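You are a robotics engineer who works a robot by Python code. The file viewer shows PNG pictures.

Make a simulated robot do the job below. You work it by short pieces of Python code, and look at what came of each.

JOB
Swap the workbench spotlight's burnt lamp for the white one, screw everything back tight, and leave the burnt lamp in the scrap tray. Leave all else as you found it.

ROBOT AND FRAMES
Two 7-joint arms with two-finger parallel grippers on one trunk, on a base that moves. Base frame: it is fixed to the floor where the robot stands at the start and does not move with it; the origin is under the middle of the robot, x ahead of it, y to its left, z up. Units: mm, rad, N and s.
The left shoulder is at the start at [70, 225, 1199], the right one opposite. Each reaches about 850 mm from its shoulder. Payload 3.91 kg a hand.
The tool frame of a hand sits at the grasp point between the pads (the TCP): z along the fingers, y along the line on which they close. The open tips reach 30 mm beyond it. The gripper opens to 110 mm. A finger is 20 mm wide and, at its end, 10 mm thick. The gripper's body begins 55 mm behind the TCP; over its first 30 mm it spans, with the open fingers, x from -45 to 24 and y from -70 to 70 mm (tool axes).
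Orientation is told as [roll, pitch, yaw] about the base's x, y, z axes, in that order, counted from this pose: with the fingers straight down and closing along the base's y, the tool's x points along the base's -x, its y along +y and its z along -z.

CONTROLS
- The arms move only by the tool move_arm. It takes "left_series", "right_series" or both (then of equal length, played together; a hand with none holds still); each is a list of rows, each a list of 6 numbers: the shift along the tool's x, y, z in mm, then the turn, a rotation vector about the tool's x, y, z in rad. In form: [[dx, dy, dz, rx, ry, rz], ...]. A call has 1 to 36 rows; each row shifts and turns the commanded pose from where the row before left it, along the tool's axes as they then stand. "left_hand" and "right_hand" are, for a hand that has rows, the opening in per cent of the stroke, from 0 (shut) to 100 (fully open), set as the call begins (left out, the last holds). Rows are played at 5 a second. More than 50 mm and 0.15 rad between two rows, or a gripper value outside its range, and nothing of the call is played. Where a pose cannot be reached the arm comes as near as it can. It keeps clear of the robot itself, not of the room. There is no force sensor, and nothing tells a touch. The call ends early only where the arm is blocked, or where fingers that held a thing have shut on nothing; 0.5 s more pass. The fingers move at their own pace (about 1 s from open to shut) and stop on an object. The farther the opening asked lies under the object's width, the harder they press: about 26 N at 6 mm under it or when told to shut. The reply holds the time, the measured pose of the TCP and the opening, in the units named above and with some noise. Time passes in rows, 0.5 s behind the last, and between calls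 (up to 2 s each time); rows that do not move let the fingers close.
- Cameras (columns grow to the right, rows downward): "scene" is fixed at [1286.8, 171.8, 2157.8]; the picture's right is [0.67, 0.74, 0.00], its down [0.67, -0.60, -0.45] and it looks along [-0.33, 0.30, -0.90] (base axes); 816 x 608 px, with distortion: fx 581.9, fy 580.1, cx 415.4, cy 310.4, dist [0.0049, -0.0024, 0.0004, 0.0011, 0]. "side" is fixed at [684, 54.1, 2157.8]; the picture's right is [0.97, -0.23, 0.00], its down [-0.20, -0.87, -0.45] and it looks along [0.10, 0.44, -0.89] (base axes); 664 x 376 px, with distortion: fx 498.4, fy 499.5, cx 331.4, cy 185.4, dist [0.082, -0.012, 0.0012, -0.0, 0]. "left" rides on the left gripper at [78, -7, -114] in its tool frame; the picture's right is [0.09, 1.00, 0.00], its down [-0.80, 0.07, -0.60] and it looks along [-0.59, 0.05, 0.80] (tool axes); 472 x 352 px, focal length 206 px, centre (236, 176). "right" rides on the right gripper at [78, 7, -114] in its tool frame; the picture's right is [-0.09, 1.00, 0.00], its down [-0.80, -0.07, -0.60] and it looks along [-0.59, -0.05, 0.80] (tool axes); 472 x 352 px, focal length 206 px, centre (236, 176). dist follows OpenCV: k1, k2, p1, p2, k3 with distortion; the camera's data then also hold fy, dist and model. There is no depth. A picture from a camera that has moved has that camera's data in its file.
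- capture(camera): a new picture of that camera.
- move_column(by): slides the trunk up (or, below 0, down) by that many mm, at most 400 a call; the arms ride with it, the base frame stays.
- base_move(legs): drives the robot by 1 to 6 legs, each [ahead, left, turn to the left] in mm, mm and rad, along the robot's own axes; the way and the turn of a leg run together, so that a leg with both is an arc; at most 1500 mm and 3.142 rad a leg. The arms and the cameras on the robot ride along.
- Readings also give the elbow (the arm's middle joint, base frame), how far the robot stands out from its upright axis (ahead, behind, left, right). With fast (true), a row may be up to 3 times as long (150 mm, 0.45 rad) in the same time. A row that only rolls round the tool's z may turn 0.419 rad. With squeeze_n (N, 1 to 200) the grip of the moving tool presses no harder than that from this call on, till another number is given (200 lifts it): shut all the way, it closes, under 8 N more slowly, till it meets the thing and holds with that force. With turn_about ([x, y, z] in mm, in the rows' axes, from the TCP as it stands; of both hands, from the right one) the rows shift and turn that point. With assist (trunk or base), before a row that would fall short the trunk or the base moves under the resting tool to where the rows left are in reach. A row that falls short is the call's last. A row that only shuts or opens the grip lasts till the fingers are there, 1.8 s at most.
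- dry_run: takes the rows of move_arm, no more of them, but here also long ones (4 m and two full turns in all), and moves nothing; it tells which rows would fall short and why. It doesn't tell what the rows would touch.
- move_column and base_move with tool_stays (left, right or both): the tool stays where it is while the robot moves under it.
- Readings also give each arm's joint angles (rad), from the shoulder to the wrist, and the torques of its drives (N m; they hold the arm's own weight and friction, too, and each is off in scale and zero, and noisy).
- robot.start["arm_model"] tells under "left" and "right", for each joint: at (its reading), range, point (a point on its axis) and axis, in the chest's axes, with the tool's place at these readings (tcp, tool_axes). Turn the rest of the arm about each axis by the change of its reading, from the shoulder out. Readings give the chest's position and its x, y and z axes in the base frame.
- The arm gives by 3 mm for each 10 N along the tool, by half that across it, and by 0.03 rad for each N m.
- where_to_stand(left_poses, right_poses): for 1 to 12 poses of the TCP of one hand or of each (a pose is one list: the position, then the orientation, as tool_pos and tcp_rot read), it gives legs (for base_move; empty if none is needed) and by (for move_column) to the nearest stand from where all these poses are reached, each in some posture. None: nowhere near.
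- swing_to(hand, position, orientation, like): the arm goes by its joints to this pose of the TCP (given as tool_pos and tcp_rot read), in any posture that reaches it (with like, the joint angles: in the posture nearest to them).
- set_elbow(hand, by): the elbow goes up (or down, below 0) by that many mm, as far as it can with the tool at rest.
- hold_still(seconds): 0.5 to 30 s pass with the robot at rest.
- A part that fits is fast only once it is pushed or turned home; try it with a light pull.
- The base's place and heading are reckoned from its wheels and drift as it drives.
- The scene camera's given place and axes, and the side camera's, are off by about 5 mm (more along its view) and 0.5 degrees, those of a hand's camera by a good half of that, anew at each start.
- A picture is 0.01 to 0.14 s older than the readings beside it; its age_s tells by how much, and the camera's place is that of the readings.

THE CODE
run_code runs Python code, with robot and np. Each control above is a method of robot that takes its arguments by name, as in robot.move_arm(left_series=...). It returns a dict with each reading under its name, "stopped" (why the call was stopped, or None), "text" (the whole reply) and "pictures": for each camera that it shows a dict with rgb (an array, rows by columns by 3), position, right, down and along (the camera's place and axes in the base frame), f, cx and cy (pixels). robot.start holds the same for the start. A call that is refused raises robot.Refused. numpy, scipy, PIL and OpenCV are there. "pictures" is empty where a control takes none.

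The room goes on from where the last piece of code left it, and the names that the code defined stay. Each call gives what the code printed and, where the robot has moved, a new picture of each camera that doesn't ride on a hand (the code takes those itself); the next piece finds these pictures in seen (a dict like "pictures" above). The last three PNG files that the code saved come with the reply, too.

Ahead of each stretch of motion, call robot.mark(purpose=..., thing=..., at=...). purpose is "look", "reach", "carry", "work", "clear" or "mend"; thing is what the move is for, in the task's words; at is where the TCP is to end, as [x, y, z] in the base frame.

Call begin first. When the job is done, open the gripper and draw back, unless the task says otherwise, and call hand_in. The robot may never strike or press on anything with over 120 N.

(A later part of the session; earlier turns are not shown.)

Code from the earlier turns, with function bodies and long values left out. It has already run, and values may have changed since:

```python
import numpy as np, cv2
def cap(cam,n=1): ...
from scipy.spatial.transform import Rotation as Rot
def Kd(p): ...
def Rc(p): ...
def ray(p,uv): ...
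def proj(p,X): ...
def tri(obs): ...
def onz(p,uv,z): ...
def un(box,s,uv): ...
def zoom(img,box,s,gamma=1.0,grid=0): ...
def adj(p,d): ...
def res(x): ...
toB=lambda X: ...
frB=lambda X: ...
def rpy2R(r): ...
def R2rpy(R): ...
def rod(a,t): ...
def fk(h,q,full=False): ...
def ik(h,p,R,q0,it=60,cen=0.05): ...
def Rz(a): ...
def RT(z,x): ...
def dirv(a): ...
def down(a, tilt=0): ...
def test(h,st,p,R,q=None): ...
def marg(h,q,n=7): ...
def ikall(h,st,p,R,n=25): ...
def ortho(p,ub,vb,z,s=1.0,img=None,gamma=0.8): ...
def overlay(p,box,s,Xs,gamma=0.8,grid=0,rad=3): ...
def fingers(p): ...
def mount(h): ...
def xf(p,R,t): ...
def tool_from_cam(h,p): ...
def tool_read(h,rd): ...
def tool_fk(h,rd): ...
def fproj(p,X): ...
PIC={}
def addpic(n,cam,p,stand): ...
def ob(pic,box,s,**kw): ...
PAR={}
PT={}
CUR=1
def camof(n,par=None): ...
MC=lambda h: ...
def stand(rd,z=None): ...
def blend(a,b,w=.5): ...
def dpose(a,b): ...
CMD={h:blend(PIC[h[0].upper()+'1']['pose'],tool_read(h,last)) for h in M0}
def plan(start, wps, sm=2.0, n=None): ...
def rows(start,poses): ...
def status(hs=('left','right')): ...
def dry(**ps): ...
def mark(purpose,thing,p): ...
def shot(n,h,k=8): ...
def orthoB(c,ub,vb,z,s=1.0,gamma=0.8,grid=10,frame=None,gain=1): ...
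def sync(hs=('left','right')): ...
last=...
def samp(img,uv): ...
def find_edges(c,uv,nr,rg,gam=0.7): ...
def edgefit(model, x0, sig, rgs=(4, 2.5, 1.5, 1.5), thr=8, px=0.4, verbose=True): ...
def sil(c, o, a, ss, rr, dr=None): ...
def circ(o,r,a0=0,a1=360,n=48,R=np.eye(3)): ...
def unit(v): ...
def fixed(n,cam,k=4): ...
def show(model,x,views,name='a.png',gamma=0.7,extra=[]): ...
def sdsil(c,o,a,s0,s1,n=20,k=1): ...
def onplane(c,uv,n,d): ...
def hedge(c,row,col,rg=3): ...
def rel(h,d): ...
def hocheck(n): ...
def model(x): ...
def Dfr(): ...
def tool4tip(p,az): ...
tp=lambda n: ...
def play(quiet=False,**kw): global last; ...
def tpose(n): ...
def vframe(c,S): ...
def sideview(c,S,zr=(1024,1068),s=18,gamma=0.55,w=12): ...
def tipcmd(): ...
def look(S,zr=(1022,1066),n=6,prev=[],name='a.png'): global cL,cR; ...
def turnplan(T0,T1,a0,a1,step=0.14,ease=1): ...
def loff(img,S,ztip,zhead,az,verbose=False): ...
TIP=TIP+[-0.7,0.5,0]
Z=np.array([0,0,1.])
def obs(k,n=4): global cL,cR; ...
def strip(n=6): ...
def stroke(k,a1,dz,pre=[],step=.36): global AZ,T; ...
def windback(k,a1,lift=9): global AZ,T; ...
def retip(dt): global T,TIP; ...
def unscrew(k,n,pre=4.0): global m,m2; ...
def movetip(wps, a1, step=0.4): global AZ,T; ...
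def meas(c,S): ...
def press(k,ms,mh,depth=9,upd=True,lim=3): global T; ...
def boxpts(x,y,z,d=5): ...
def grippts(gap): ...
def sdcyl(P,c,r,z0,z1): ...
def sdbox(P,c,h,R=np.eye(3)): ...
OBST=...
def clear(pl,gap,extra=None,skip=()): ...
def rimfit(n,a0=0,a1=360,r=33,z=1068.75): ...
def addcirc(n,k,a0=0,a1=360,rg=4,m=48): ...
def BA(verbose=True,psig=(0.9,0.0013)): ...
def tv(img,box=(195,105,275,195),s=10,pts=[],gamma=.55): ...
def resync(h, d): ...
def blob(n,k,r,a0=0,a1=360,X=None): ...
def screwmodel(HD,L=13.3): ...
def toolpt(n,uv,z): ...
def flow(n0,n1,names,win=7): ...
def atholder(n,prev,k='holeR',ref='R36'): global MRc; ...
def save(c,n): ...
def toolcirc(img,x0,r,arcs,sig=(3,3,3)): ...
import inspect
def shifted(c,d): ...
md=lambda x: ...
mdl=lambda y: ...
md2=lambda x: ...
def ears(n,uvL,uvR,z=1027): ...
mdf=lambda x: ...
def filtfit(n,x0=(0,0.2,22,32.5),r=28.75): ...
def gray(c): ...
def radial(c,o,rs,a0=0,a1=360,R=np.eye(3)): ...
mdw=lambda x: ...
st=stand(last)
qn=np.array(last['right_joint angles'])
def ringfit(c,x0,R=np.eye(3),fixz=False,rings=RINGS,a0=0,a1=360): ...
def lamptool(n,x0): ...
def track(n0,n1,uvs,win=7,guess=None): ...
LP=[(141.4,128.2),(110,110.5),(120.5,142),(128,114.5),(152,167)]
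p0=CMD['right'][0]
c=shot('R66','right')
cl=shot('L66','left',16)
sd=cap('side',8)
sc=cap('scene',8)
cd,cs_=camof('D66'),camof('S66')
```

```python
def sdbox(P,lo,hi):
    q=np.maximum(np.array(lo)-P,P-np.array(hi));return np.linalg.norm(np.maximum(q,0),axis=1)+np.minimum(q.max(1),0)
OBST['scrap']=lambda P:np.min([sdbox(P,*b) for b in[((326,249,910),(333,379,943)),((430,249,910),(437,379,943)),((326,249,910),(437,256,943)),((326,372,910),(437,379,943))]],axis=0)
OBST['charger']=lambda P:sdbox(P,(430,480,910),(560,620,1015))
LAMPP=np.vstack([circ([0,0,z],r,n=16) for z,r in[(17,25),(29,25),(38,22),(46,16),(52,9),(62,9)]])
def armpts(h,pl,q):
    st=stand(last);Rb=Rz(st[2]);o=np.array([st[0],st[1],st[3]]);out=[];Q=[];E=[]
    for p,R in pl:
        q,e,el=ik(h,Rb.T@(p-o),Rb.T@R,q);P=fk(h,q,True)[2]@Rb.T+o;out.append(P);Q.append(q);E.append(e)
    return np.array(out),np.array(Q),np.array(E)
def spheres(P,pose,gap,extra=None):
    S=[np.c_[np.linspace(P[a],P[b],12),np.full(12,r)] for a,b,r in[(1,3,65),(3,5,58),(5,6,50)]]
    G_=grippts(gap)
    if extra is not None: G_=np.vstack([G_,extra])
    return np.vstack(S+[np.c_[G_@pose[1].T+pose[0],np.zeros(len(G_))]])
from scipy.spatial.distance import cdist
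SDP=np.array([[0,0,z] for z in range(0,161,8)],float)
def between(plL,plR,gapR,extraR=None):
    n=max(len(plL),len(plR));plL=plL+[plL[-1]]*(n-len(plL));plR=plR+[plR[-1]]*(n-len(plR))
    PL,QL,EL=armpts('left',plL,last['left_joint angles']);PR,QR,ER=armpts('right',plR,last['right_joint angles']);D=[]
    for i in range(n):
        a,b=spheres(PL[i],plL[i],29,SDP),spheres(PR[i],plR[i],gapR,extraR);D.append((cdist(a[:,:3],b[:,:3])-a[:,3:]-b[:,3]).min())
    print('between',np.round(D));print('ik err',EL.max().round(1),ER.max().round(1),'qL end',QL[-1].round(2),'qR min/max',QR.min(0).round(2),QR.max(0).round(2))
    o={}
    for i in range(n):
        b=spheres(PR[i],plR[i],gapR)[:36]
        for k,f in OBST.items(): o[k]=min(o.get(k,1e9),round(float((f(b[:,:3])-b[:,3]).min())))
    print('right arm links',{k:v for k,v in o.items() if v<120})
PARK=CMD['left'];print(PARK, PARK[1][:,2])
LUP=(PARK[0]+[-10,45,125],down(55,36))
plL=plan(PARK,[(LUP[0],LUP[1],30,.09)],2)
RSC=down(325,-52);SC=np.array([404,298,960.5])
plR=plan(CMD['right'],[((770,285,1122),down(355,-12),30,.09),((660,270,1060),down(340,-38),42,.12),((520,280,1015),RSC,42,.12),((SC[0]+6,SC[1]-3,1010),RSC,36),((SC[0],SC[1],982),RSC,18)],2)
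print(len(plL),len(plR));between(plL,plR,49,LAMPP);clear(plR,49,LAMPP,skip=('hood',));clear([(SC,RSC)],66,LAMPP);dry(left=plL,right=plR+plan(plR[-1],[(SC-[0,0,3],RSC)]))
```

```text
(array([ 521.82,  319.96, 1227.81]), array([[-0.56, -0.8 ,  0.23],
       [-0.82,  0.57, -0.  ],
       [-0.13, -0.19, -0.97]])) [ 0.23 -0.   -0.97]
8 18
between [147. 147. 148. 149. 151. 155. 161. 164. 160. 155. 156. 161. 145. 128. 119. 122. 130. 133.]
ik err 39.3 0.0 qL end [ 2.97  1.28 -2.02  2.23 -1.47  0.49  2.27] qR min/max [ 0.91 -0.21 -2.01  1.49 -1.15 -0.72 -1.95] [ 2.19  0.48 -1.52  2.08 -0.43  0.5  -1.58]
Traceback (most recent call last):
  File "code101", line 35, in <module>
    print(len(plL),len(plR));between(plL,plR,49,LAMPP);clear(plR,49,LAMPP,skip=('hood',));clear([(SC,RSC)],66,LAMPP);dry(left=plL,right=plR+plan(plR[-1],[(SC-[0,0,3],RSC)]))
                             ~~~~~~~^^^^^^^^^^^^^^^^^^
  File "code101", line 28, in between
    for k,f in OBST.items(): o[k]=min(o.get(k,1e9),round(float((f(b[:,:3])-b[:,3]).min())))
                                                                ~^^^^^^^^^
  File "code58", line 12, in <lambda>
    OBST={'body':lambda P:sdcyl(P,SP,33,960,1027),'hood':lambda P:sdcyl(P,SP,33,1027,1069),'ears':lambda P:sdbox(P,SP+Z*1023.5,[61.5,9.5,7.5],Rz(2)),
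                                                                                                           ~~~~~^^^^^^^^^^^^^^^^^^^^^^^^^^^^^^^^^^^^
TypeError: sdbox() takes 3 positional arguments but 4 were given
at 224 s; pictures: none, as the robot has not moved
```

```python
aabb=sdbox
def sdbox(P,c,h,R=np.eye(3)):
    q=np.abs((P-np.array(c,float))@R)-np.array(h,float);return np.linalg.norm(np.maximum(q,0),axis=1)+np.minimum(q.max(1),0)
OBST['scrap']=lambda P:np.min([aabb(P,*b) for b in[((326,249,910),(333,379,943)),((430,249,910),(437,379,943)),((326,249,910),(437,256,943)),((326,372,910),(437,379,943))]],axis=0)
OBST['charger']=lambda P:aabb(P,(430,480,910),(560,620,1015))
import linecache;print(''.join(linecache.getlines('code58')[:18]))
for dp,ty in[((0,0,100),0),((20,0,100),10),((30,20,90),16),((0,40,100),10),((-30,30,100),10),((40,0,80),22),((10,50,80),22)]:
    LUP=(PARK[0]+dp,Rot.from_rotvec([0,-np.radians(ty),0]).as_matrix()@PARK[1])
    plL=plan(PARK,[(LUP[0],LUP[1],22,.07)],2);print(dp,ty,LUP[0]+LUP[1]@TIP);between(plL,plR,49,LAMPP)
clear(plR,49,LAMPP,skip=('hood',));clear([(SC,RSC)],66,LAMPP)
```

```text
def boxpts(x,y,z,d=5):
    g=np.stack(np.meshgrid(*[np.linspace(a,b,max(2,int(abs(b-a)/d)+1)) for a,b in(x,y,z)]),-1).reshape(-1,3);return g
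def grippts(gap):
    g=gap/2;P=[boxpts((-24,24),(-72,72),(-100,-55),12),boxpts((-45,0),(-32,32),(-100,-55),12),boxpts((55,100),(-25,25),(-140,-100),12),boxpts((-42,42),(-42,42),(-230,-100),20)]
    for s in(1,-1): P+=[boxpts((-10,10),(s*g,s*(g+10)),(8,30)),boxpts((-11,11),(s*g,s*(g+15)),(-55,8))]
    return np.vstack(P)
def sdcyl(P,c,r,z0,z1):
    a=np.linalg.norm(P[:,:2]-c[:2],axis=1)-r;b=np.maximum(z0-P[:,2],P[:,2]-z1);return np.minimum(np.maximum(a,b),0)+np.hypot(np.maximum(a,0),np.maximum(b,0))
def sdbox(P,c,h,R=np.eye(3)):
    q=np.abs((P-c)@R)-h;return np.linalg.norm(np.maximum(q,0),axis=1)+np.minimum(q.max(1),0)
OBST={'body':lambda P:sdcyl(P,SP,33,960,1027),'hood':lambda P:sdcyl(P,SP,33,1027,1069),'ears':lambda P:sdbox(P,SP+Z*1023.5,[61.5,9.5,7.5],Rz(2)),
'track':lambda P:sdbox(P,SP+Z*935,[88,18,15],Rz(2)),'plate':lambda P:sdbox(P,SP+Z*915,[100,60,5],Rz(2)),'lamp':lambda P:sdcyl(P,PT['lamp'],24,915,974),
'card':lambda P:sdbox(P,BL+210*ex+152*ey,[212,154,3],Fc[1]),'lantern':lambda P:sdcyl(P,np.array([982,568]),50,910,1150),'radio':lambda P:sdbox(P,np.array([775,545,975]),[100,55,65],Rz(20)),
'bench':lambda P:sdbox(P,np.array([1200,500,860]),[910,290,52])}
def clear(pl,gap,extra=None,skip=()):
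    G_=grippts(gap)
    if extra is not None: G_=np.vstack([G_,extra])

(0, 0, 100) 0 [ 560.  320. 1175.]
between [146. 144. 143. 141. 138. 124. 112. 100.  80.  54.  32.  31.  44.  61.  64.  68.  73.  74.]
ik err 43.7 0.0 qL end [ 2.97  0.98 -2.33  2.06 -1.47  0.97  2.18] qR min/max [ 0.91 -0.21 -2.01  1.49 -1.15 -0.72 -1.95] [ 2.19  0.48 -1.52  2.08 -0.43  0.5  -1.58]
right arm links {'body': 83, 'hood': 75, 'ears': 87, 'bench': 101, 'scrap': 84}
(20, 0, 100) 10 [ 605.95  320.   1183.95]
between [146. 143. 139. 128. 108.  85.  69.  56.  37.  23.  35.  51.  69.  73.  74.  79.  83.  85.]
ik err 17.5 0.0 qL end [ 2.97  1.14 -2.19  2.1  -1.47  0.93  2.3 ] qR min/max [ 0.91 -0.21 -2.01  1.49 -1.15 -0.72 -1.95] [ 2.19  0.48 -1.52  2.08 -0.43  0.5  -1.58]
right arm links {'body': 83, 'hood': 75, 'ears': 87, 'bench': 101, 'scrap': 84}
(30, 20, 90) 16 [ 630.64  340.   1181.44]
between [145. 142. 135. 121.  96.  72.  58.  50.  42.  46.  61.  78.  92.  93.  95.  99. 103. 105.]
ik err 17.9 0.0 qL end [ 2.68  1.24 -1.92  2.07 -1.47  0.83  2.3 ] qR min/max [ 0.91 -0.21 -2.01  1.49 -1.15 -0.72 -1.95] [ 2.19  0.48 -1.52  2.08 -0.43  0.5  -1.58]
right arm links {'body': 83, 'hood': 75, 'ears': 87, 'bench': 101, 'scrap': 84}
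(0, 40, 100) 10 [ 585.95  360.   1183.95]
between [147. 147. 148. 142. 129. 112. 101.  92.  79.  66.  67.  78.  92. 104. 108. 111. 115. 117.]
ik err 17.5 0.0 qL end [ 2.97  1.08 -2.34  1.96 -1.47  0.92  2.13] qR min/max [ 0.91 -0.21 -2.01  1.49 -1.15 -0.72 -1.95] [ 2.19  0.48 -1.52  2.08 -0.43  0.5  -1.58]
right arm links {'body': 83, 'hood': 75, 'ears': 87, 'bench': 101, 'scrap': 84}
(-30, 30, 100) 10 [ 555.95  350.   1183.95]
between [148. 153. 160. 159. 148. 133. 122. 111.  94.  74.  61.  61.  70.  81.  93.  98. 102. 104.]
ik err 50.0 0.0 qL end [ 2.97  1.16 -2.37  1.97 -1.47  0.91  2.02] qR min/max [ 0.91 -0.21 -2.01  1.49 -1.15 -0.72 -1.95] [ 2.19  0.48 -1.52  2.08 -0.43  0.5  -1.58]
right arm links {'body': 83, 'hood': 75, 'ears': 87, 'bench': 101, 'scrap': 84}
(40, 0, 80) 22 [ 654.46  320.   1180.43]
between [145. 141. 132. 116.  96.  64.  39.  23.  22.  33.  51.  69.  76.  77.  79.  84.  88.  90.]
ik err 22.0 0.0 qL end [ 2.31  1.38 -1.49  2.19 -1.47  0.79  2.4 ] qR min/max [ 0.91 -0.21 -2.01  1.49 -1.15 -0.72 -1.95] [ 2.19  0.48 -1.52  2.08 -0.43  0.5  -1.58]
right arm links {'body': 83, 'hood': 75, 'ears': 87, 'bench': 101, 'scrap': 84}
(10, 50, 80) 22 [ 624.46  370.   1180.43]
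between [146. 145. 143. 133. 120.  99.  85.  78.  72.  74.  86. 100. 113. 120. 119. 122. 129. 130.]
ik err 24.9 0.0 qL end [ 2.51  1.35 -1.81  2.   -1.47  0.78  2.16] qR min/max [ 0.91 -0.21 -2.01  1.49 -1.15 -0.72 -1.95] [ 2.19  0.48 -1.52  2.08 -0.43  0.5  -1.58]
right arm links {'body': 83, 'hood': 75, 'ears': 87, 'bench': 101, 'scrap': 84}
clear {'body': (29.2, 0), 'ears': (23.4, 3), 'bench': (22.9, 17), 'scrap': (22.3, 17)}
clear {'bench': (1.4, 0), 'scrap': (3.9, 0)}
at 224 s; pictures: none, as the robot has not moved
```

```python
for az in(305,315,325):
    for tl in(48,52):
        R=down(az,-tl);p=np.array([381,314,0.])-R[:,2]*28;p[2]=914.5-(LAMPP@R.T)[:,2].min()
        print(az,tl,p,test('right',st,p,R,qn)[:2],end=' ');clear([(p,R)],63,LAMPP)
RSC=down(315,-50);SC=np.array([381,314,0.])-RSC[:,2]*28;SC[2]=915-(LAMPP@RSC.T)[:,2].min();print(SC)
plR=plan(CMD['right'],[((770,285,1124),down(354,-12),30,.09),((660,262,1060),down(335,-36),42,.12),((520,268,1015),RSC,42,.12),((SC[0]+8,SC[1]-4,1010),RSC,36),((SC[0],SC[1],982),RSC,18)],2)
for dp,rv in[((0,100,50),(0,0,0)),((0,100,50),(8,0,0)),((0,90,50),(8,6,0)),((0,90,40),(12,6,0)),((10,110,40),(5,5,0)),((20,90,60),(8,8,0))]:
    LUP=(PARK[0]+dp,Rot.from_rotvec(np.radians(rv)).as_matrix()@PARK[1])
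    plL=plan(PARK,[(LUP[0],LUP[1],22,.07)],2);print(dp,rv,LUP[0]+LUP[1]@TIP);between(plL,plR,49,LAMPP);dry(left=plL,right=plR+plan(plR[-1],[(SC-[0,0,3],RSC)]))
```

```text
305 48 [392.94 296.96 962.53] (array([ 0.81, -0.35, -1.68,  1.38, -0.3 , -1.04, -1.8 ]), np.float64(0.0)) clear {'bench': (0.5, 0), 'scrap': (5.9, 0)}
305 52 [393.66 295.93 959.61] (array([ 0.83, -0.33, -1.77,  1.41, -0.14, -1.01, -1.85]), np.float64(0.0)) clear {'bench': (0.5, 0), 'scrap': (3.0, 0)}
315 48 [395.71 299.29 962.53] (array([ 0.85, -0.3 , -1.64,  1.4 , -0.41, -0.87, -1.85]), np.float64(0.0)) clear {'bench': (0.5, 0), 'scrap': (6.0, 0)}
315 52 [396.6  298.4  959.61] (array([ 0.85, -0.27, -1.71,  1.43, -0.26, -0.84, -1.91]), np.float64(0.0)) clear {'bench': (0.5, 0), 'scrap': (3.0, 0)}
325 48 [398.04 302.06 962.53] (array([ 0.91, -0.27, -1.62,  1.39, -0.51, -0.68, -1.89]), np.float64(0.0)) clear {'bench': (0.5, 0), 'scrap': (7.3, 0)}
325 52 [399.07 301.34 959.61] (array([ 0.9 , -0.23, -1.67,  1.43, -0.37, -0.66, -1.95]), np.float64(0.0)) clear {'bench': (0.5, 0), 'scrap': (4.9, 0)}
[396.17 298.83 961.6 ]
(0, 100, 50) (0, 0, 0) [ 560.  420. 1125.]
between [145. 140. 135. 135. 142. 150. 154. 155. 150. 144. 134. 129. 112.  99.  96. 103. 112. 115.]
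ik err 15.9 0.0 qL end [ 2.75  0.92 -2.35  1.8  -1.47  0.78  2.02] qR min/max [ 0.84 -0.28 -2.01  1.45 -1.15 -0.94 -1.95] [ 2.19  0.47 -1.53  2.12 -0.39  0.5  -1.4 ]
right arm links {'body': 91, 'hood': 83, 'ears': 99, 'bench': 105, 'scrap': 82}
dry 21 right hand would fall short: row 16 (row 16: the arm would meet the robot's body; short by 5.0 mm and 0.0 rad; no clear posture reaches the last pose from here; it does with the base 0.0 mm ahead and 100.0 to the left; it does with the tool turned by [-0.14, 0.087, 0.192] rad about the base axes; with assist the robot looks for a place from which the rows are in reach)
(0, 100, 50) (8, 0, 0) [ 560.    441.27 1126.49]
between [145. 140. 135. 133. 138. 149. 156. 157. 152. 146. 147. 131. 112.  99.  96. 103. 112. 115.]
ik err 16.4 0.0 qL end [ 2.75  1.02 -2.25  1.91 -1.47  0.62  2.08] qR min/max [ 0.84 -0.28 -2.01  1.45 -1.15 -0.94 -1.95] [ 2.19  0.47 -1.53  2.12 -0.39  0.5  -1.4 ]
right arm links {'body': 91, 'hood': 83, 'ears': 99, 'bench': 105, 'scrap': 82}
dry 21 right hand would fall short: row 16 (row 16: the arm would meet the robot's body; short by 5.0 mm and 0.0 rad; no clear posture reaches the last pose from here; it does with the base 0.0 mm ahead and 100.0 to the left; it does with the tool turned by [-0.14, 0.087, 0.192] rad about the base axes; with assist the robot looks for a place from which the rows are in reach)
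(0, 90, 50) (8, 6, 0) [ 543.87  431.51 1123.35]
between [144. 139. 132. 131. 135. 144. 151. 152. 146. 139. 139. 131. 112.  99.  96. 103. 112. 115.]
ik err 15.4 0.0 qL end [ 2.81  0.92 -2.33  1.94 -1.47  0.65  2.11] qR min/max [ 0.84 -0.28 -2.01  1.45 -1.15 -0.94 -1.95] [ 2.19  0.47 -1.53  2.12 -0.39  0.5  -1.4 ]
right arm links {'body': 91, 'hood': 83, 'ears': 99, 'bench': 105, 'scrap': 82}
dry 21 right hand would fall short: row 16 (row 16: the arm would meet the robot's body; short by 5.0 mm and 0.0 rad; no clear posture reaches the last pose from here; it does with the base 0.0 mm ahead and 100.0 to the left; it does with the tool turned by [-0.14, 0.087, 0.192] rad about the base axes; with assist the robot looks for a place from which the rows are in reach)
(0, 90, 40) (12, 6, 0) [ 543.94  442.13 1115.22]
between [144. 138. 131. 128. 130. 137. 142. 145. 143. 136. 134. 131. 112.  99.  96. 103. 112. 115.]
ik err 15.8 0.0 qL end [ 2.78  0.99 -2.27  2.01 -1.47  0.55  2.15] qR min/max [ 0.84 -0.28 -2.01  1.45 -1.15 -0.94 -1.95] [ 2.19  0.47 -1.53  2.12 -0.39  0.5  -1.4 ]
right arm links {'body': 91, 'hood': 83, 'ears': 99, 'bench': 105, 'scrap': 82}
dry 21 right hand would fall short: row 16 (row 16: the arm would meet the robot's body; short by 5.0 mm and 0.0 rad; no clear posture reaches the last pose from here; it does with the base 0.0 mm ahead and 100.0 to the left; it does with the tool turned by [-0.14, 0.087, 0.192] rad about the base axes; with assist the robot looks for a place from which the rows are in reach)
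(10, 110, 40) (5, 5, 0) [ 556.55  443.45 1112.84]
between [144. 137. 129. 126. 129. 139. 148. 155. 150. 145. 147. 131. 112.  99.  96. 103. 112. 115.]
ik err 15.3 0.0 qL end [ 2.68  0.89 -2.28  1.83 -1.47  0.66  2.08] qR min/max [ 0.84 -0.28 -2.01  1.45 -1.15 -0.94 -1.95] [ 2.19  0.47 -1.53  2.12 -0.39  0.5  -1.4 ]
right arm links {'body': 91, 'hood': 83, 'ears': 99, 'bench': 105, 'scrap': 82}
dry 21 right hand would fall short: row 16 (row 16: the arm would meet the robot's body; short by 5.0 mm and 0.0 rad; no clear posture reaches the last pose from here; it does with the base 0.0 mm ahead and 100.0 to the left; it does with the tool turned by [-0.14, 0.087, 0.192] rad about the base axes; with assist the robot looks for a place from which the rows are in reach)
(20, 90, 60) (8, 8, 0) [ 558.43  431.57 1132.68]
between [143. 135. 125. 120. 124. 133. 140. 142. 139. 136. 141. 131. 112.  99.  96. 103. 112. 115.]
ik err 14.4 0.0 qL end [ 2.78  0.83 -2.29  1.9  -1.47  0.68  2.15] qR min/max [ 0.84 -0.28 -2.01  1.45 -1.15 -0.94 -1.95] [ 2.19  0.47 -1.53  2.12 -0.39  0.5  -1.4 ]
right arm links {'body': 91, 'hood': 83, 'ears': 99, 'bench': 105, 'scrap': 82}
dry 21 right hand would fall short: row 16 (row 16: the arm would meet the robot's body; short by 5.0 mm and 0.0 rad; no clear posture reaches the last pose from here; it does with the base 0.0 mm ahead and 100.0 to the left; it does with the tool turned by [-0.14, 0.087, 0.192] rad about the base axes; with assist the robot looks for a place from which the rows are in reach)
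at 224 s; pictures: scene, side
```

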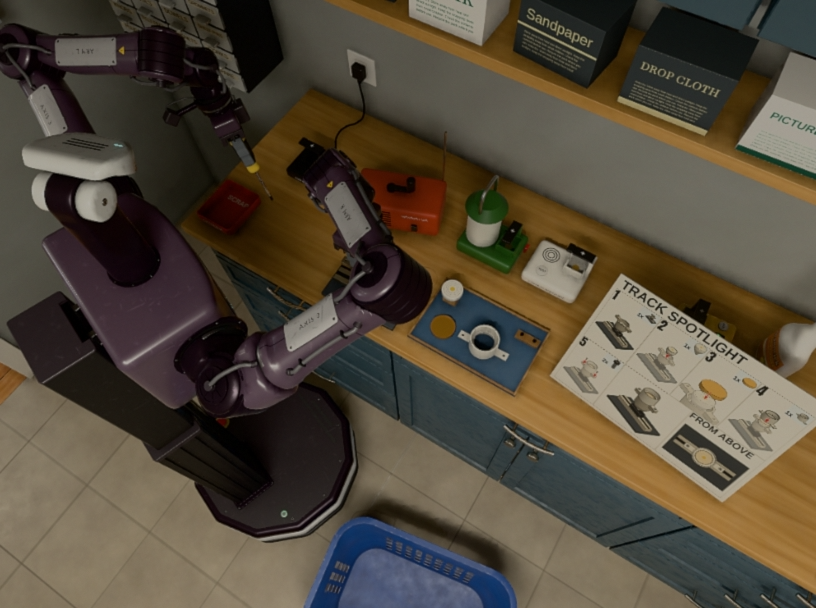

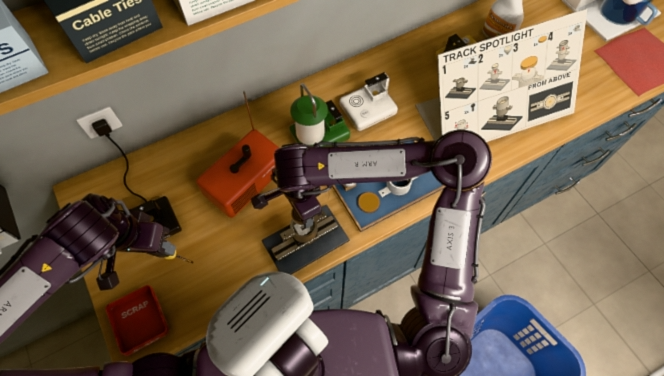

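```python
LUP=(PARK[0]+[0,100,40],PARK[1]);plL=plan(PARK,[(LUP[0],LUP[1],20,.07)],2)
def scplan(az,tl,cen=(381,314)):
    R=down(az,-tl);p=np.array([*cen,0.])-R[:,2]*28;p[2]=915-(LAMPP@R.T)[:,2].min()
    pl=plan(CMD['right'],[((770,290,1124),down(357,-12),30,.09),((660,278,1060),down((az+357)/2,-36),42,.12),((520,285,1015),R,42,.12),((p[0]+8,p[1]-3,1010),R,36),((p[0],p[1],982),R,18)],2)
    return p,R,pl
for az,tl in[(328,50),(335,48),(335,52),(342,50),(348,52),(335,55)]:
    p,R,pl=scplan(az,tl,(378,315));print(az,tl,p);clear([(p,R)],63,LAMPP);dry(left=plL,right=pl+plan(pl[-1],[(p-[6,-3,4],R)]))
```

```text
328 50 [396.19 303.63 961.6 ]
clear {'bench': (1.0, 0), 'scrap': (9.2, 0)}
dry 20 every row is in reach
335 48 [396.86 306.21 963.03]
clear {'bench': (1.0, 0), 'scrap': (9.9, 0)}
dry 20 every row is in reach
335 52 [398.   305.68 960.11]
clear {'bench': (1.0, 0), 'scrap': (8.1, 0)}
dry 20 every row is in reach
342 50 [398.4  308.37 961.6 ]
clear {'bench': (1.0, 0), 'scrap': (9.3, 0)}
dry 20 every row is in reach
348 52 [399.58 310.41 960.11]
clear {'bench': (1.0, 0), 'scrap': (9.5, 0)}
dry 20 every row is in reach
335 55 [398.79 305.31 957.77]
clear {'bench': (1.0, 0), 'scrap': (6.9, 0)}
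dry 20 every row is in reach
at 224 s; pictures: scene, side
```

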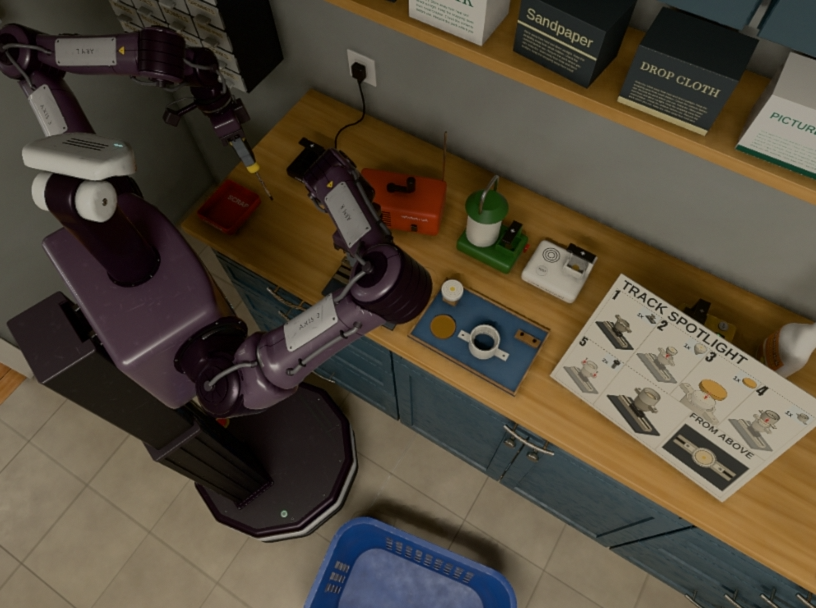

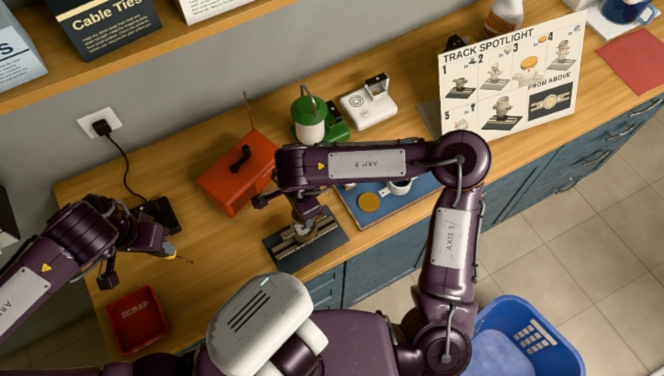

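```python
SC,RSC,plR=scplan(337,51,(377,315))
between(plL,plR,49,LAMPP);m=clear(plR,49,LAMPP,skip=('hood',));clear(plL,29,SDP);r=dry(left=plL,right=plR)
PL,QL,EL=armpts('left',[LUP],last['left_joint angles']);PR,QR,ER=armpts('right',plR,last['right_joint angles'])
a=spheres(PL[0],LUP,29,SDP);dm=min((cdist(a[:,:3],b[:,:3])-a[:,3:]-b[:,3]).min() for b in[spheres(PR[i],plR[i],49,LAMPP) for i in range(len(plR))]);print(dm)
if 'every row' in r['text'] and m>15 and dm>40:
    mark('carry','burnt lamp to the scrap tray',SC)
    play(left=plL,right=plR)
    c=shot('R67','right');cl=shot('L67','left');lamptool('R67',[0,0,17])
    save(zoom(c['avg'],(100,0,372,220),5,0.6,20),'a.png')
```

```text
between [144. 138. 132. 130. 134. 138. 138. 133. 111.  95.  88.  86.  86.  95. 106. 113. 115.]
ik err 16.0 0.0 qL end [ 2.72  0.95 -2.32  1.82 -1.47  0.75  2.03] qR min/max [ 1.   -0.24 -2.01  1.38 -1.15 -0.45 -1.95] [ 2.19  0.44 -1.55  2.01 -0.56  0.5  -1.68]
right arm links {'body': 82, 'hood': 69, 'ears': 78, 'bench': 103, 'scrap': 86}
clear {'body': (29.5, 0), 'ears': (24.7, 3), 'bench': (22.1, 16), 'scrap': (14.4, 16)}
clear {}
dry 17 every row is in reach
86.20104901129245
at 224 s; pictures: scene, side
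```

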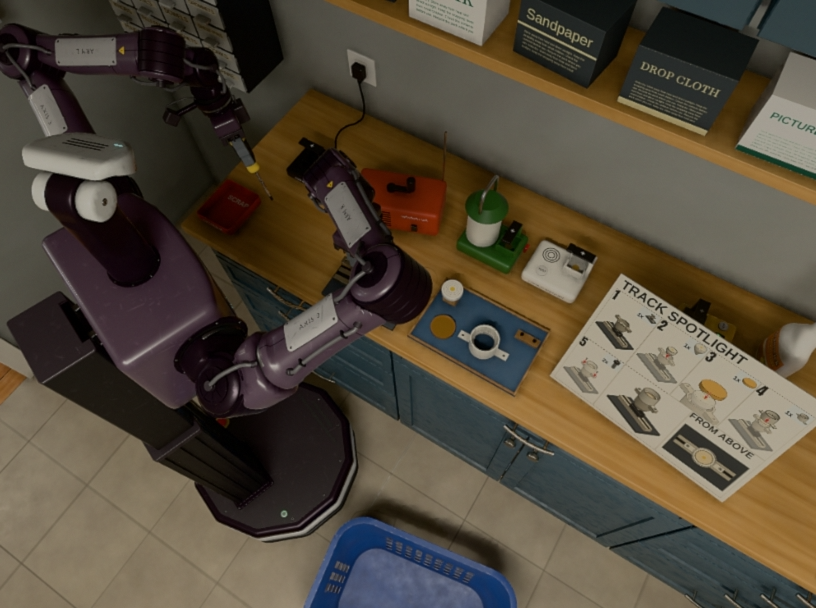

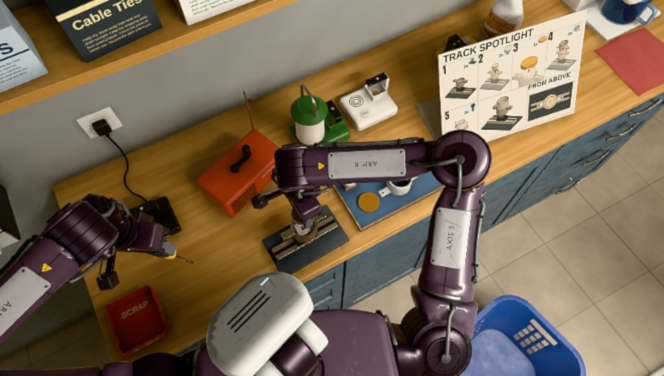

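```python
SC,RSC,plR=scplan(337,51,(378.5,315))
m=clear(plR,49,LAMPP,skip=('hood',));r=dry(left=plL,right=plR)
if 'every row' in r['text'] and m>12:
    mark('carry','burnt lamp to the scrap tray',SC)
    play(left=plL,right=plR)
    c=shot('R67','right');cl=shot('L67','left');lamptool('R67',[0,0,17])
    rim=np.array([(327,250,942),(436,250,942),(436,378,942),(327,378,942),(327,250,942)],float)
    save(overlay(c,(100,0,372,220),5,[rim,PT['R']],0.6,20),'a.png')
```

```text
clear {'body': (29.5, 0), 'ears': (24.7, 3), 'bench': (22.1, 16), 'scrap': (15.8, 16)}
dry 17 every row is in reach
left cmd [ 521.82  419.96 1267.81] read-cmd [ 1.29 -2.85  1.09 -3.11 -2.56 -0.85] gap 28.9 
   q [ 2.74  0.94 -2.33  1.84 -1.46  0.77  2.06] tau [ 7.59 -4.82  9.36 -3.16  0.56  0.08 -0.01] elbow [ 260.  207. 1468.] chest z 1299.3
right cmd [398.53 306.5  982.  ] read-cmd [ 2.09 -1.52 -1.5   1.7  -0.84 10.12] gap 48.5 
   q [ 1.33 -0.28 -1.88  1.45 -0.39 -0.31 -1.59] tau [ 9.42 -1.98  6.33  1.56  1.97 -0.28 -0.1 ] elbow [ 871.  194. 1227.] chest z 1299.3
   [' [5.061, -0.873]', ' [1.92, -0.524]']
R67 cam-cmd [ 2.05 -2.03 -1.03  1.09 -0.35  7.21] read-cmd [ 2.09 -1.52 -1.5   1.7  -0.84 10.12]
L67 cam-cmd [ 0.48 -1.73 -0.49 -5.2  -2.46  0.61] read-cmd [ 1.29 -2.85  1.09 -3.11 -2.56 -0.85]
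R67 lamp face in tool [-0.27  0.2  17.35] -0.473
at 228 s; pictures: scene, side, a.png
```

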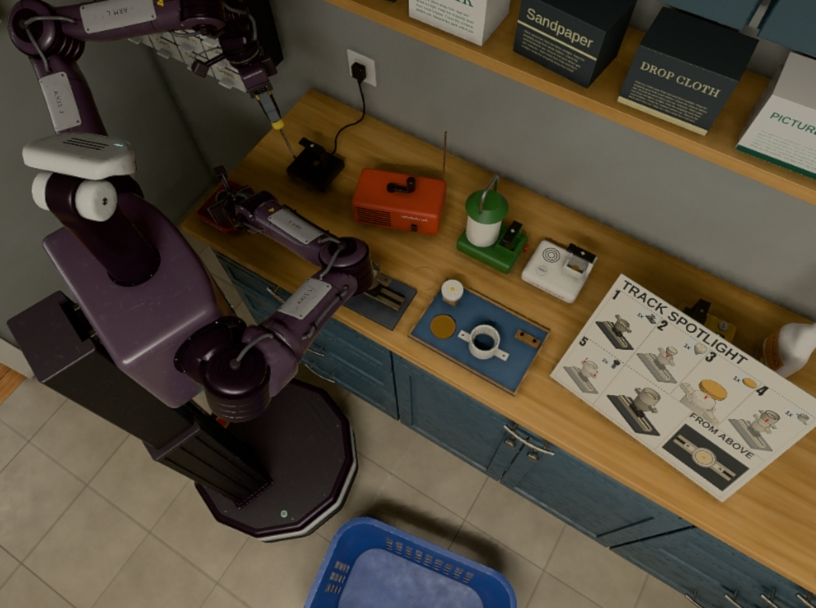

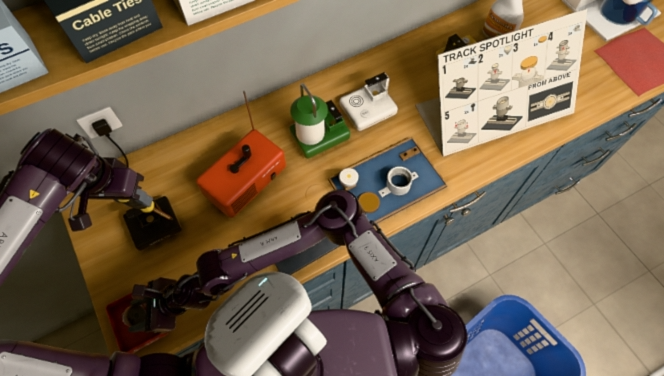

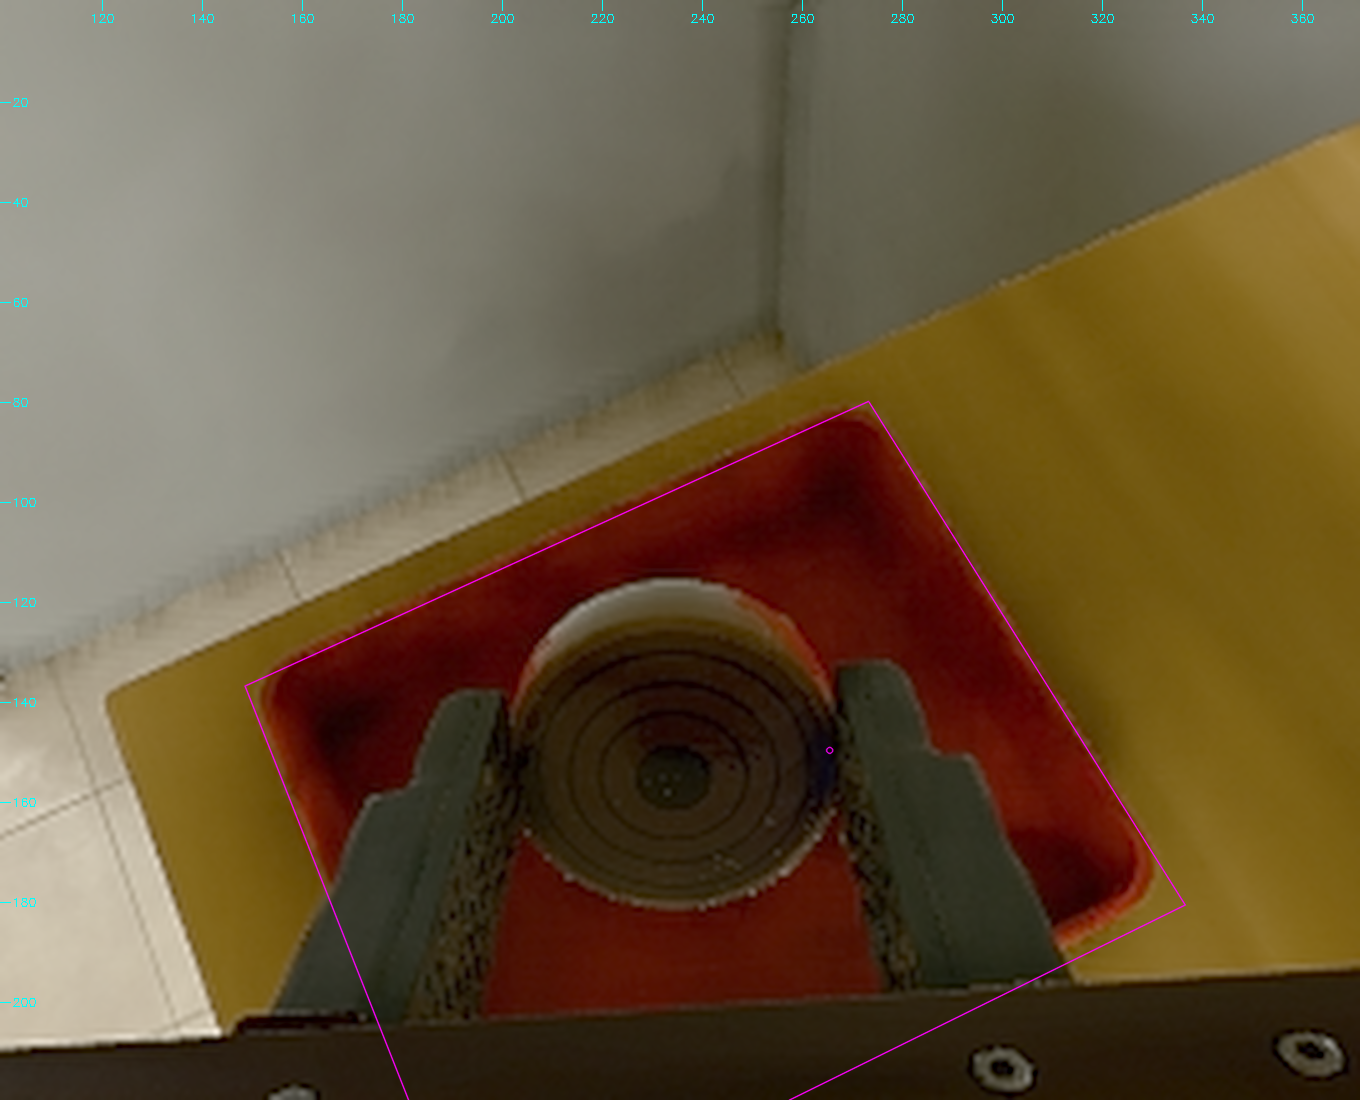

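```python
c66=camof('L66');p,R=tpose('R66');f=p+R@[-.24,.2,17.28];off=np.array([101.8,159.2])-fproj(c66,f)[0]
print(off,[(L,(fproj(c66,f-Z*L)[0]+off).round(1)) for L in(33,40,45,50)])
play(right=plan(CMD['right'],[((SC[0]-1.5,SC[1]+1,962.0),RSC,7)],1.5))
c=shot('R68','right');lamptool('R68',[0,0,17])
save(overlay(c,(100,30,372,220),5,[rim],0.55,20),'a.png')
```

```text
[ 0.37 -0.18] [(33, array([113.7, 148.5])), (40, array([116. , 146.4])), (45, array([117.7, 144.9])), (50, array([119.3, 143.4]))]
right cmd [397.03 307.5  962.  ] read-cmd [ 0.86 -1.5   0.2   6.12  8.15  7.33] gap 48.5 
   q [ 1.3  -0.3  -1.92  1.41 -0.33 -0.3  -1.62] tau [ 7.75 -2.06  4.19  2.23  0.73 -0.18 -0.14] elbow [ 861.  194. 1216.] chest z 1298.2
   [' [1.745, -0.349]']
R68 cam-cmd [ 0.43 -2.94  1.64  4.45  8.26  7.16] read-cmd [ 0.86 -1.5   0.2   6.12  8.15  7.33]
R68 lamp face in tool [-0.42  0.2  17.58] -0.364
at 229 s; pictures: scene, side, a.png
```

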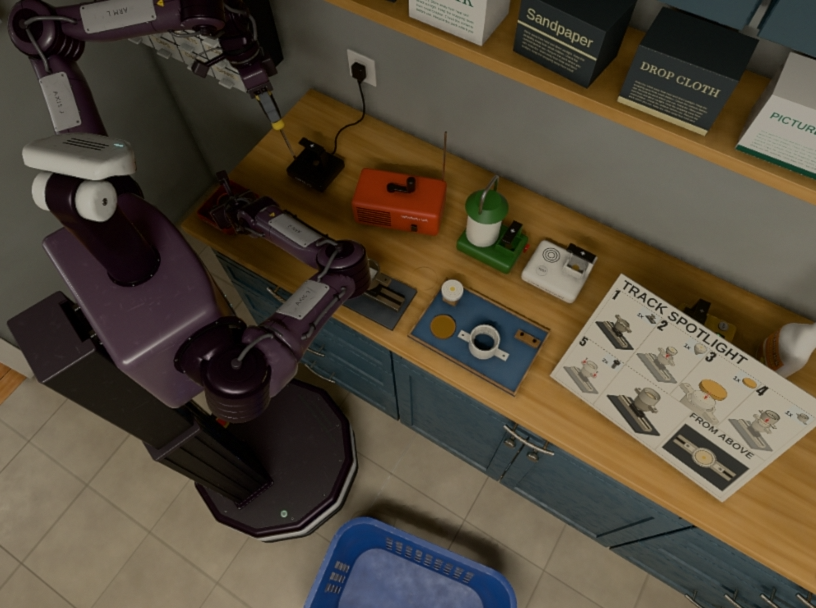

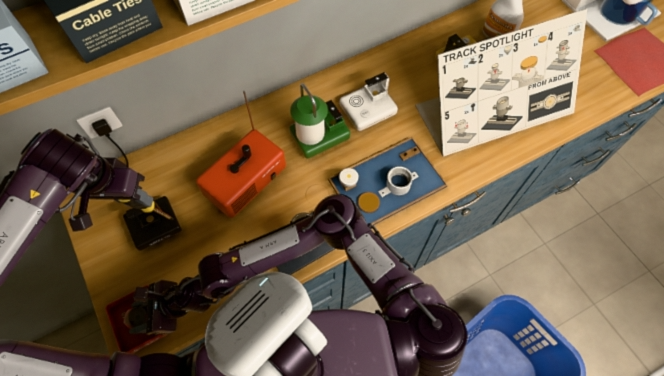

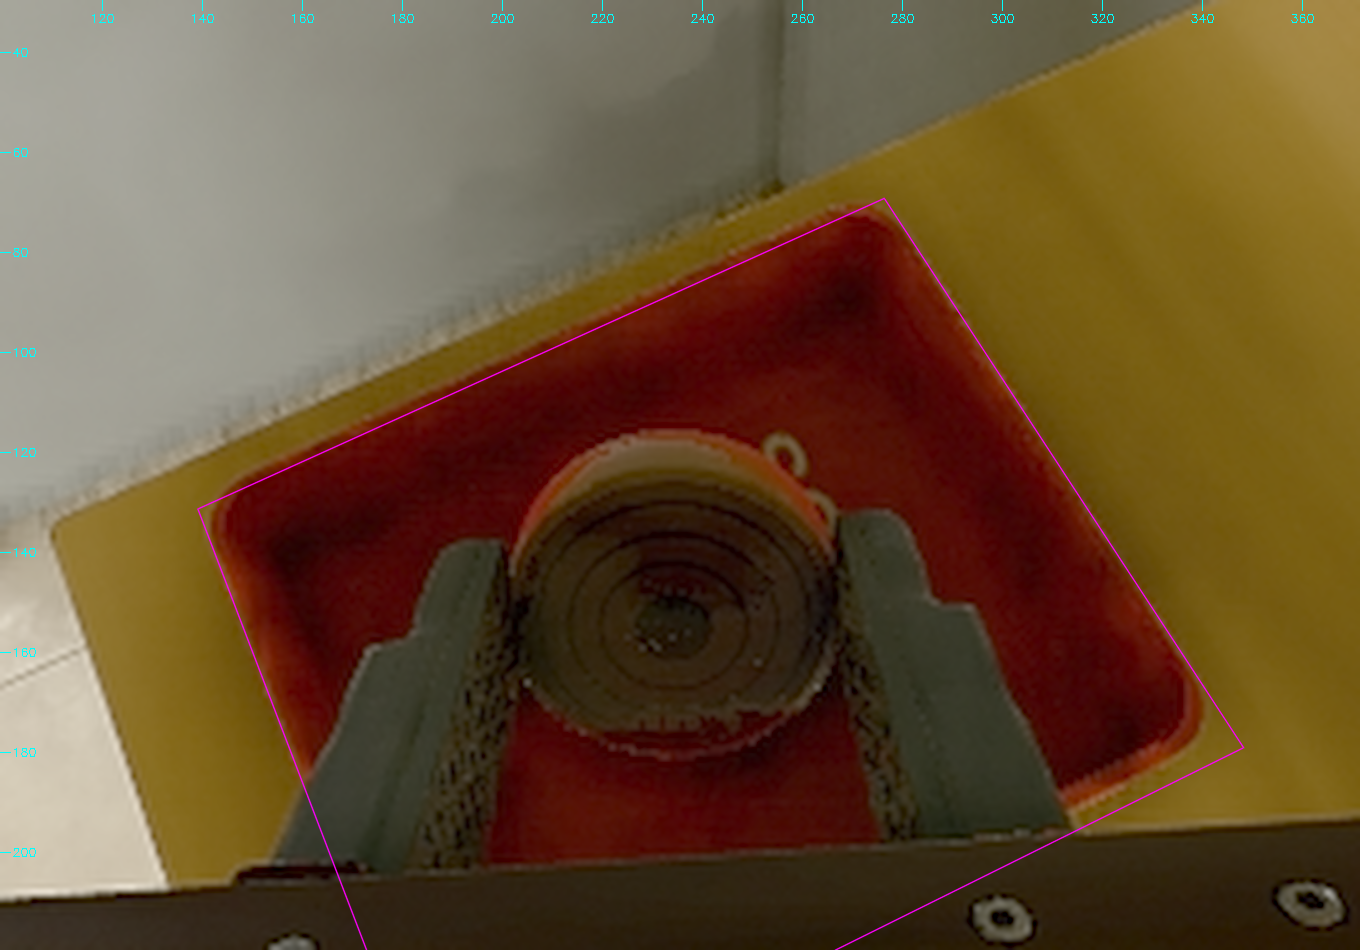

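```python
mark('clear','burnt lamp',(430,292,1015))
play(right=[CMD['right']],right_gap=64)
c=shot('R69','right')
save(overlay(c,(100,30,372,220),4,[rim],0.55,20),'a.png')
c59=camof('R59');print(onz(c59,(310.5,61.5),940.4),onz(c59,(302,57),921.3))
names=[n for n in PIC if PIC[n]['cam'] in('right','left')]
sel=[]
for n in names:
    k=camof(n);v=PT['lamp']-k['position'];uv=fproj(k,PT['lamp']-Z*35)[0]
    if v@k['along']>0 and 10<uv[0]<460 and 5<uv[1]<195: sel.append((n,round(np.linalg.norm(v)),round(np.degrees(np.arctan2(-v[2],np.hypot(*v[:2])))),round(np.degrees(np.arctan2(v[1],v[0])))))
print(sel)
```

```text
right cmd [397.03 307.5  962.  ] read-cmd [ 1.22 -0.99 -2.    2.09 -3.17  6.56] gap 64.5 
   q [ 1.3  -0.3  -1.92  1.4  -0.35 -0.3  -1.61] tau [ 9.41 -2.81  6.16  2.06  1.79 -0.21 -0.05] elbow [ 864.  193. 1216.] chest z 1298.4
   [' [1.745, -0.349]']
R69 cam-cmd [ 0.15 -1.28 -0.04  1.84 -3.36  4.62] read-cmd [ 1.22 -0.99 -2.    2.09 -3.17  6.56]
[984.35 370.39 940.4 ] [984.37 370.36 921.3 ]
[('R1', 459, 42, 18), ('R2', 353, 47, 30), ('R13', 324, 25, 68), ('R14', 266, 23, 56), ('L14', 383, 63, 60), ('R15', 266, 23, 56), ('L15', 384, 63, 60), ('L17', 391, 58, 53), ('L18', 387, 58, 53), ('L20', 397, 56, 44), ('L21', 400, 56, 44), ('L22', 397, 56, 45), ('R30', 299, 42, 78), ('R31', 306, 48, 15), ('R32', 305, 48, 15), ('R33', 283, 45, 16), ('R34', 282, 45, 16), ('R35', 293, 47, 15), ('R49', 368, 43, 18), ('L52', 664, 32, 14), ('L55', 664, 32, 14), ('L56', 664, 32, 14), ('L58', 664, 32, 14), ('R59', 125, 56, 44), ('L59', 665, 32, 14), ('R60', 115, 52, 43), ('R61', 115, 52, 43), ('L62', 665, 32, 14), ('L63', 665, 32, 14), ('L65', 665, 32, 14), ('R66', 372, 43, 18), ('L66', 665, 32, 14), ('L67', 674, 36, 4)]
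at 230 s; pictures: scene, side, a.png
```

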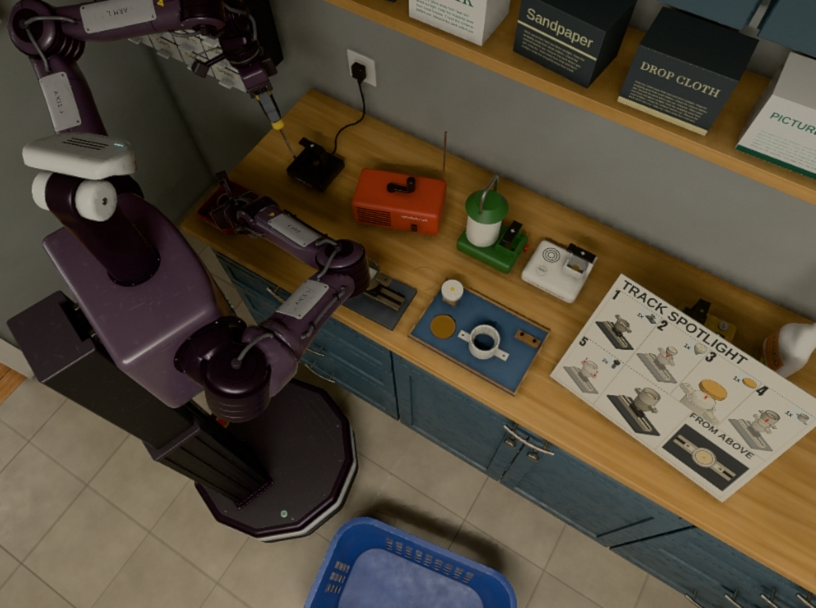

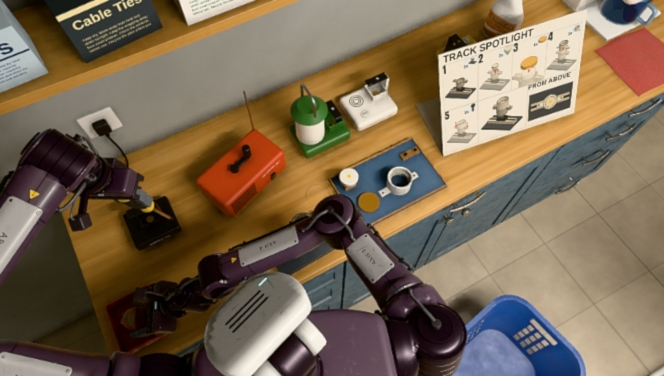

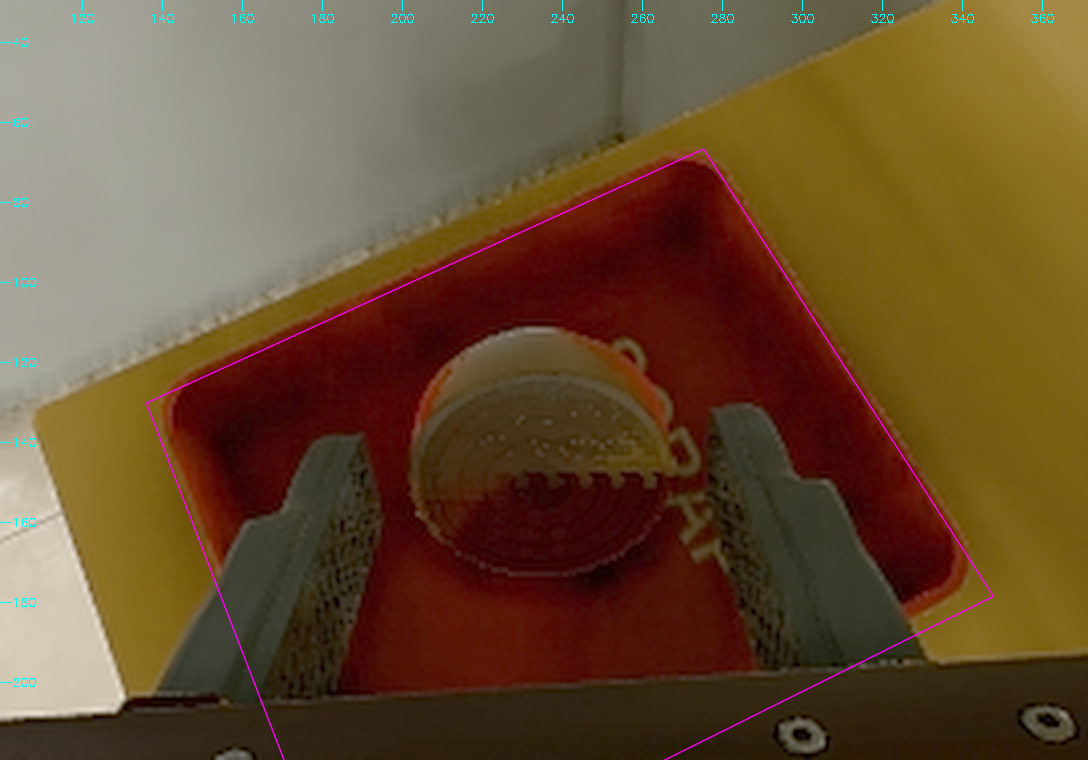

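```python
RW=down(0);WL=np.array([1000.9,383.2,974.1])
pl=plan(CMD['right'],[((418,300,1015),RSC,22),((540,285,1045),RSC,42),((680,290,1095),down(348,-30),42,.13),((830,330,1115),down(357,-8),44,.13),((960,375,1075),RW,42),((WL[0]-1,WL[1]+1,1026),RW,28)],2)
between([CMD['left']],pl,66);m=clear(pl[1:],66,skip=('hood',));r=dry(right=pl)
if 'every row' in r['text'] and m>8:
    mark('reach','white lamp',(WL[0],WL[1],991))
    play(right=pl)
    c=shot('R70','right');p,R=tpose('R70');xt=lamptool('R70',R.T@(WL-p));print(p+R@xt)
    save(zoom(c['avg'],(150,50,320,200),6,0.7,10),'a.png')
```

```text
between [116. 112. 101.  90.  82.  78.  85. 101. 110. 124. 139. 154. 169. 190. 218. 251. 284. 310. 320. 320. 320.]
ik err 0.9 0.0 qL end [ 2.71  0.95 -2.31  1.83 -1.47  0.75  2.05] qR min/max [ 1.   -0.22 -2.19  1.39 -1.19 -0.46 -2.56] [ 2.1   0.45 -1.51  1.99 -0.52  0.5  -1.6 ]
right arm links {'body': 76, 'hood': 64, 'ears': 71, 'lantern': 85, 'bench': 88, 'scrap': 74}
clear {'ears': (33.3, 14), 'lamp': (23.7, 19), 'scrap': (19.6, 0)}
dry 21 every row is in reach
right cmd [ 999.9  384.2 1026. ] read-cmd [ 0.67  0.15 -0.8  -2.   -2.    3.02] gap 64.5 
   q [ 1.96  0.43 -2.26  1.42 -1.11  0.42 -2.52] tau [14.13 -0.1   4.36 -5.22 -0.02 -0.32 -0.07] elbow [1070.  115. 1394.] chest z 1299.4
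   [' [5.585, -0.524]']
R70 cam-cmd [-0.31  0.98 -1.46 -0.61 -1.71  1.01] read-cmd [ 0.67  0.15 -0.8  -2.   -2.    3.02]
R70 lamp face in tool [-0.36 -0.84 50.92] -0.491
[1000.53  383.86  973.95]
at 235 s; pictures: scene, side, a.png
```

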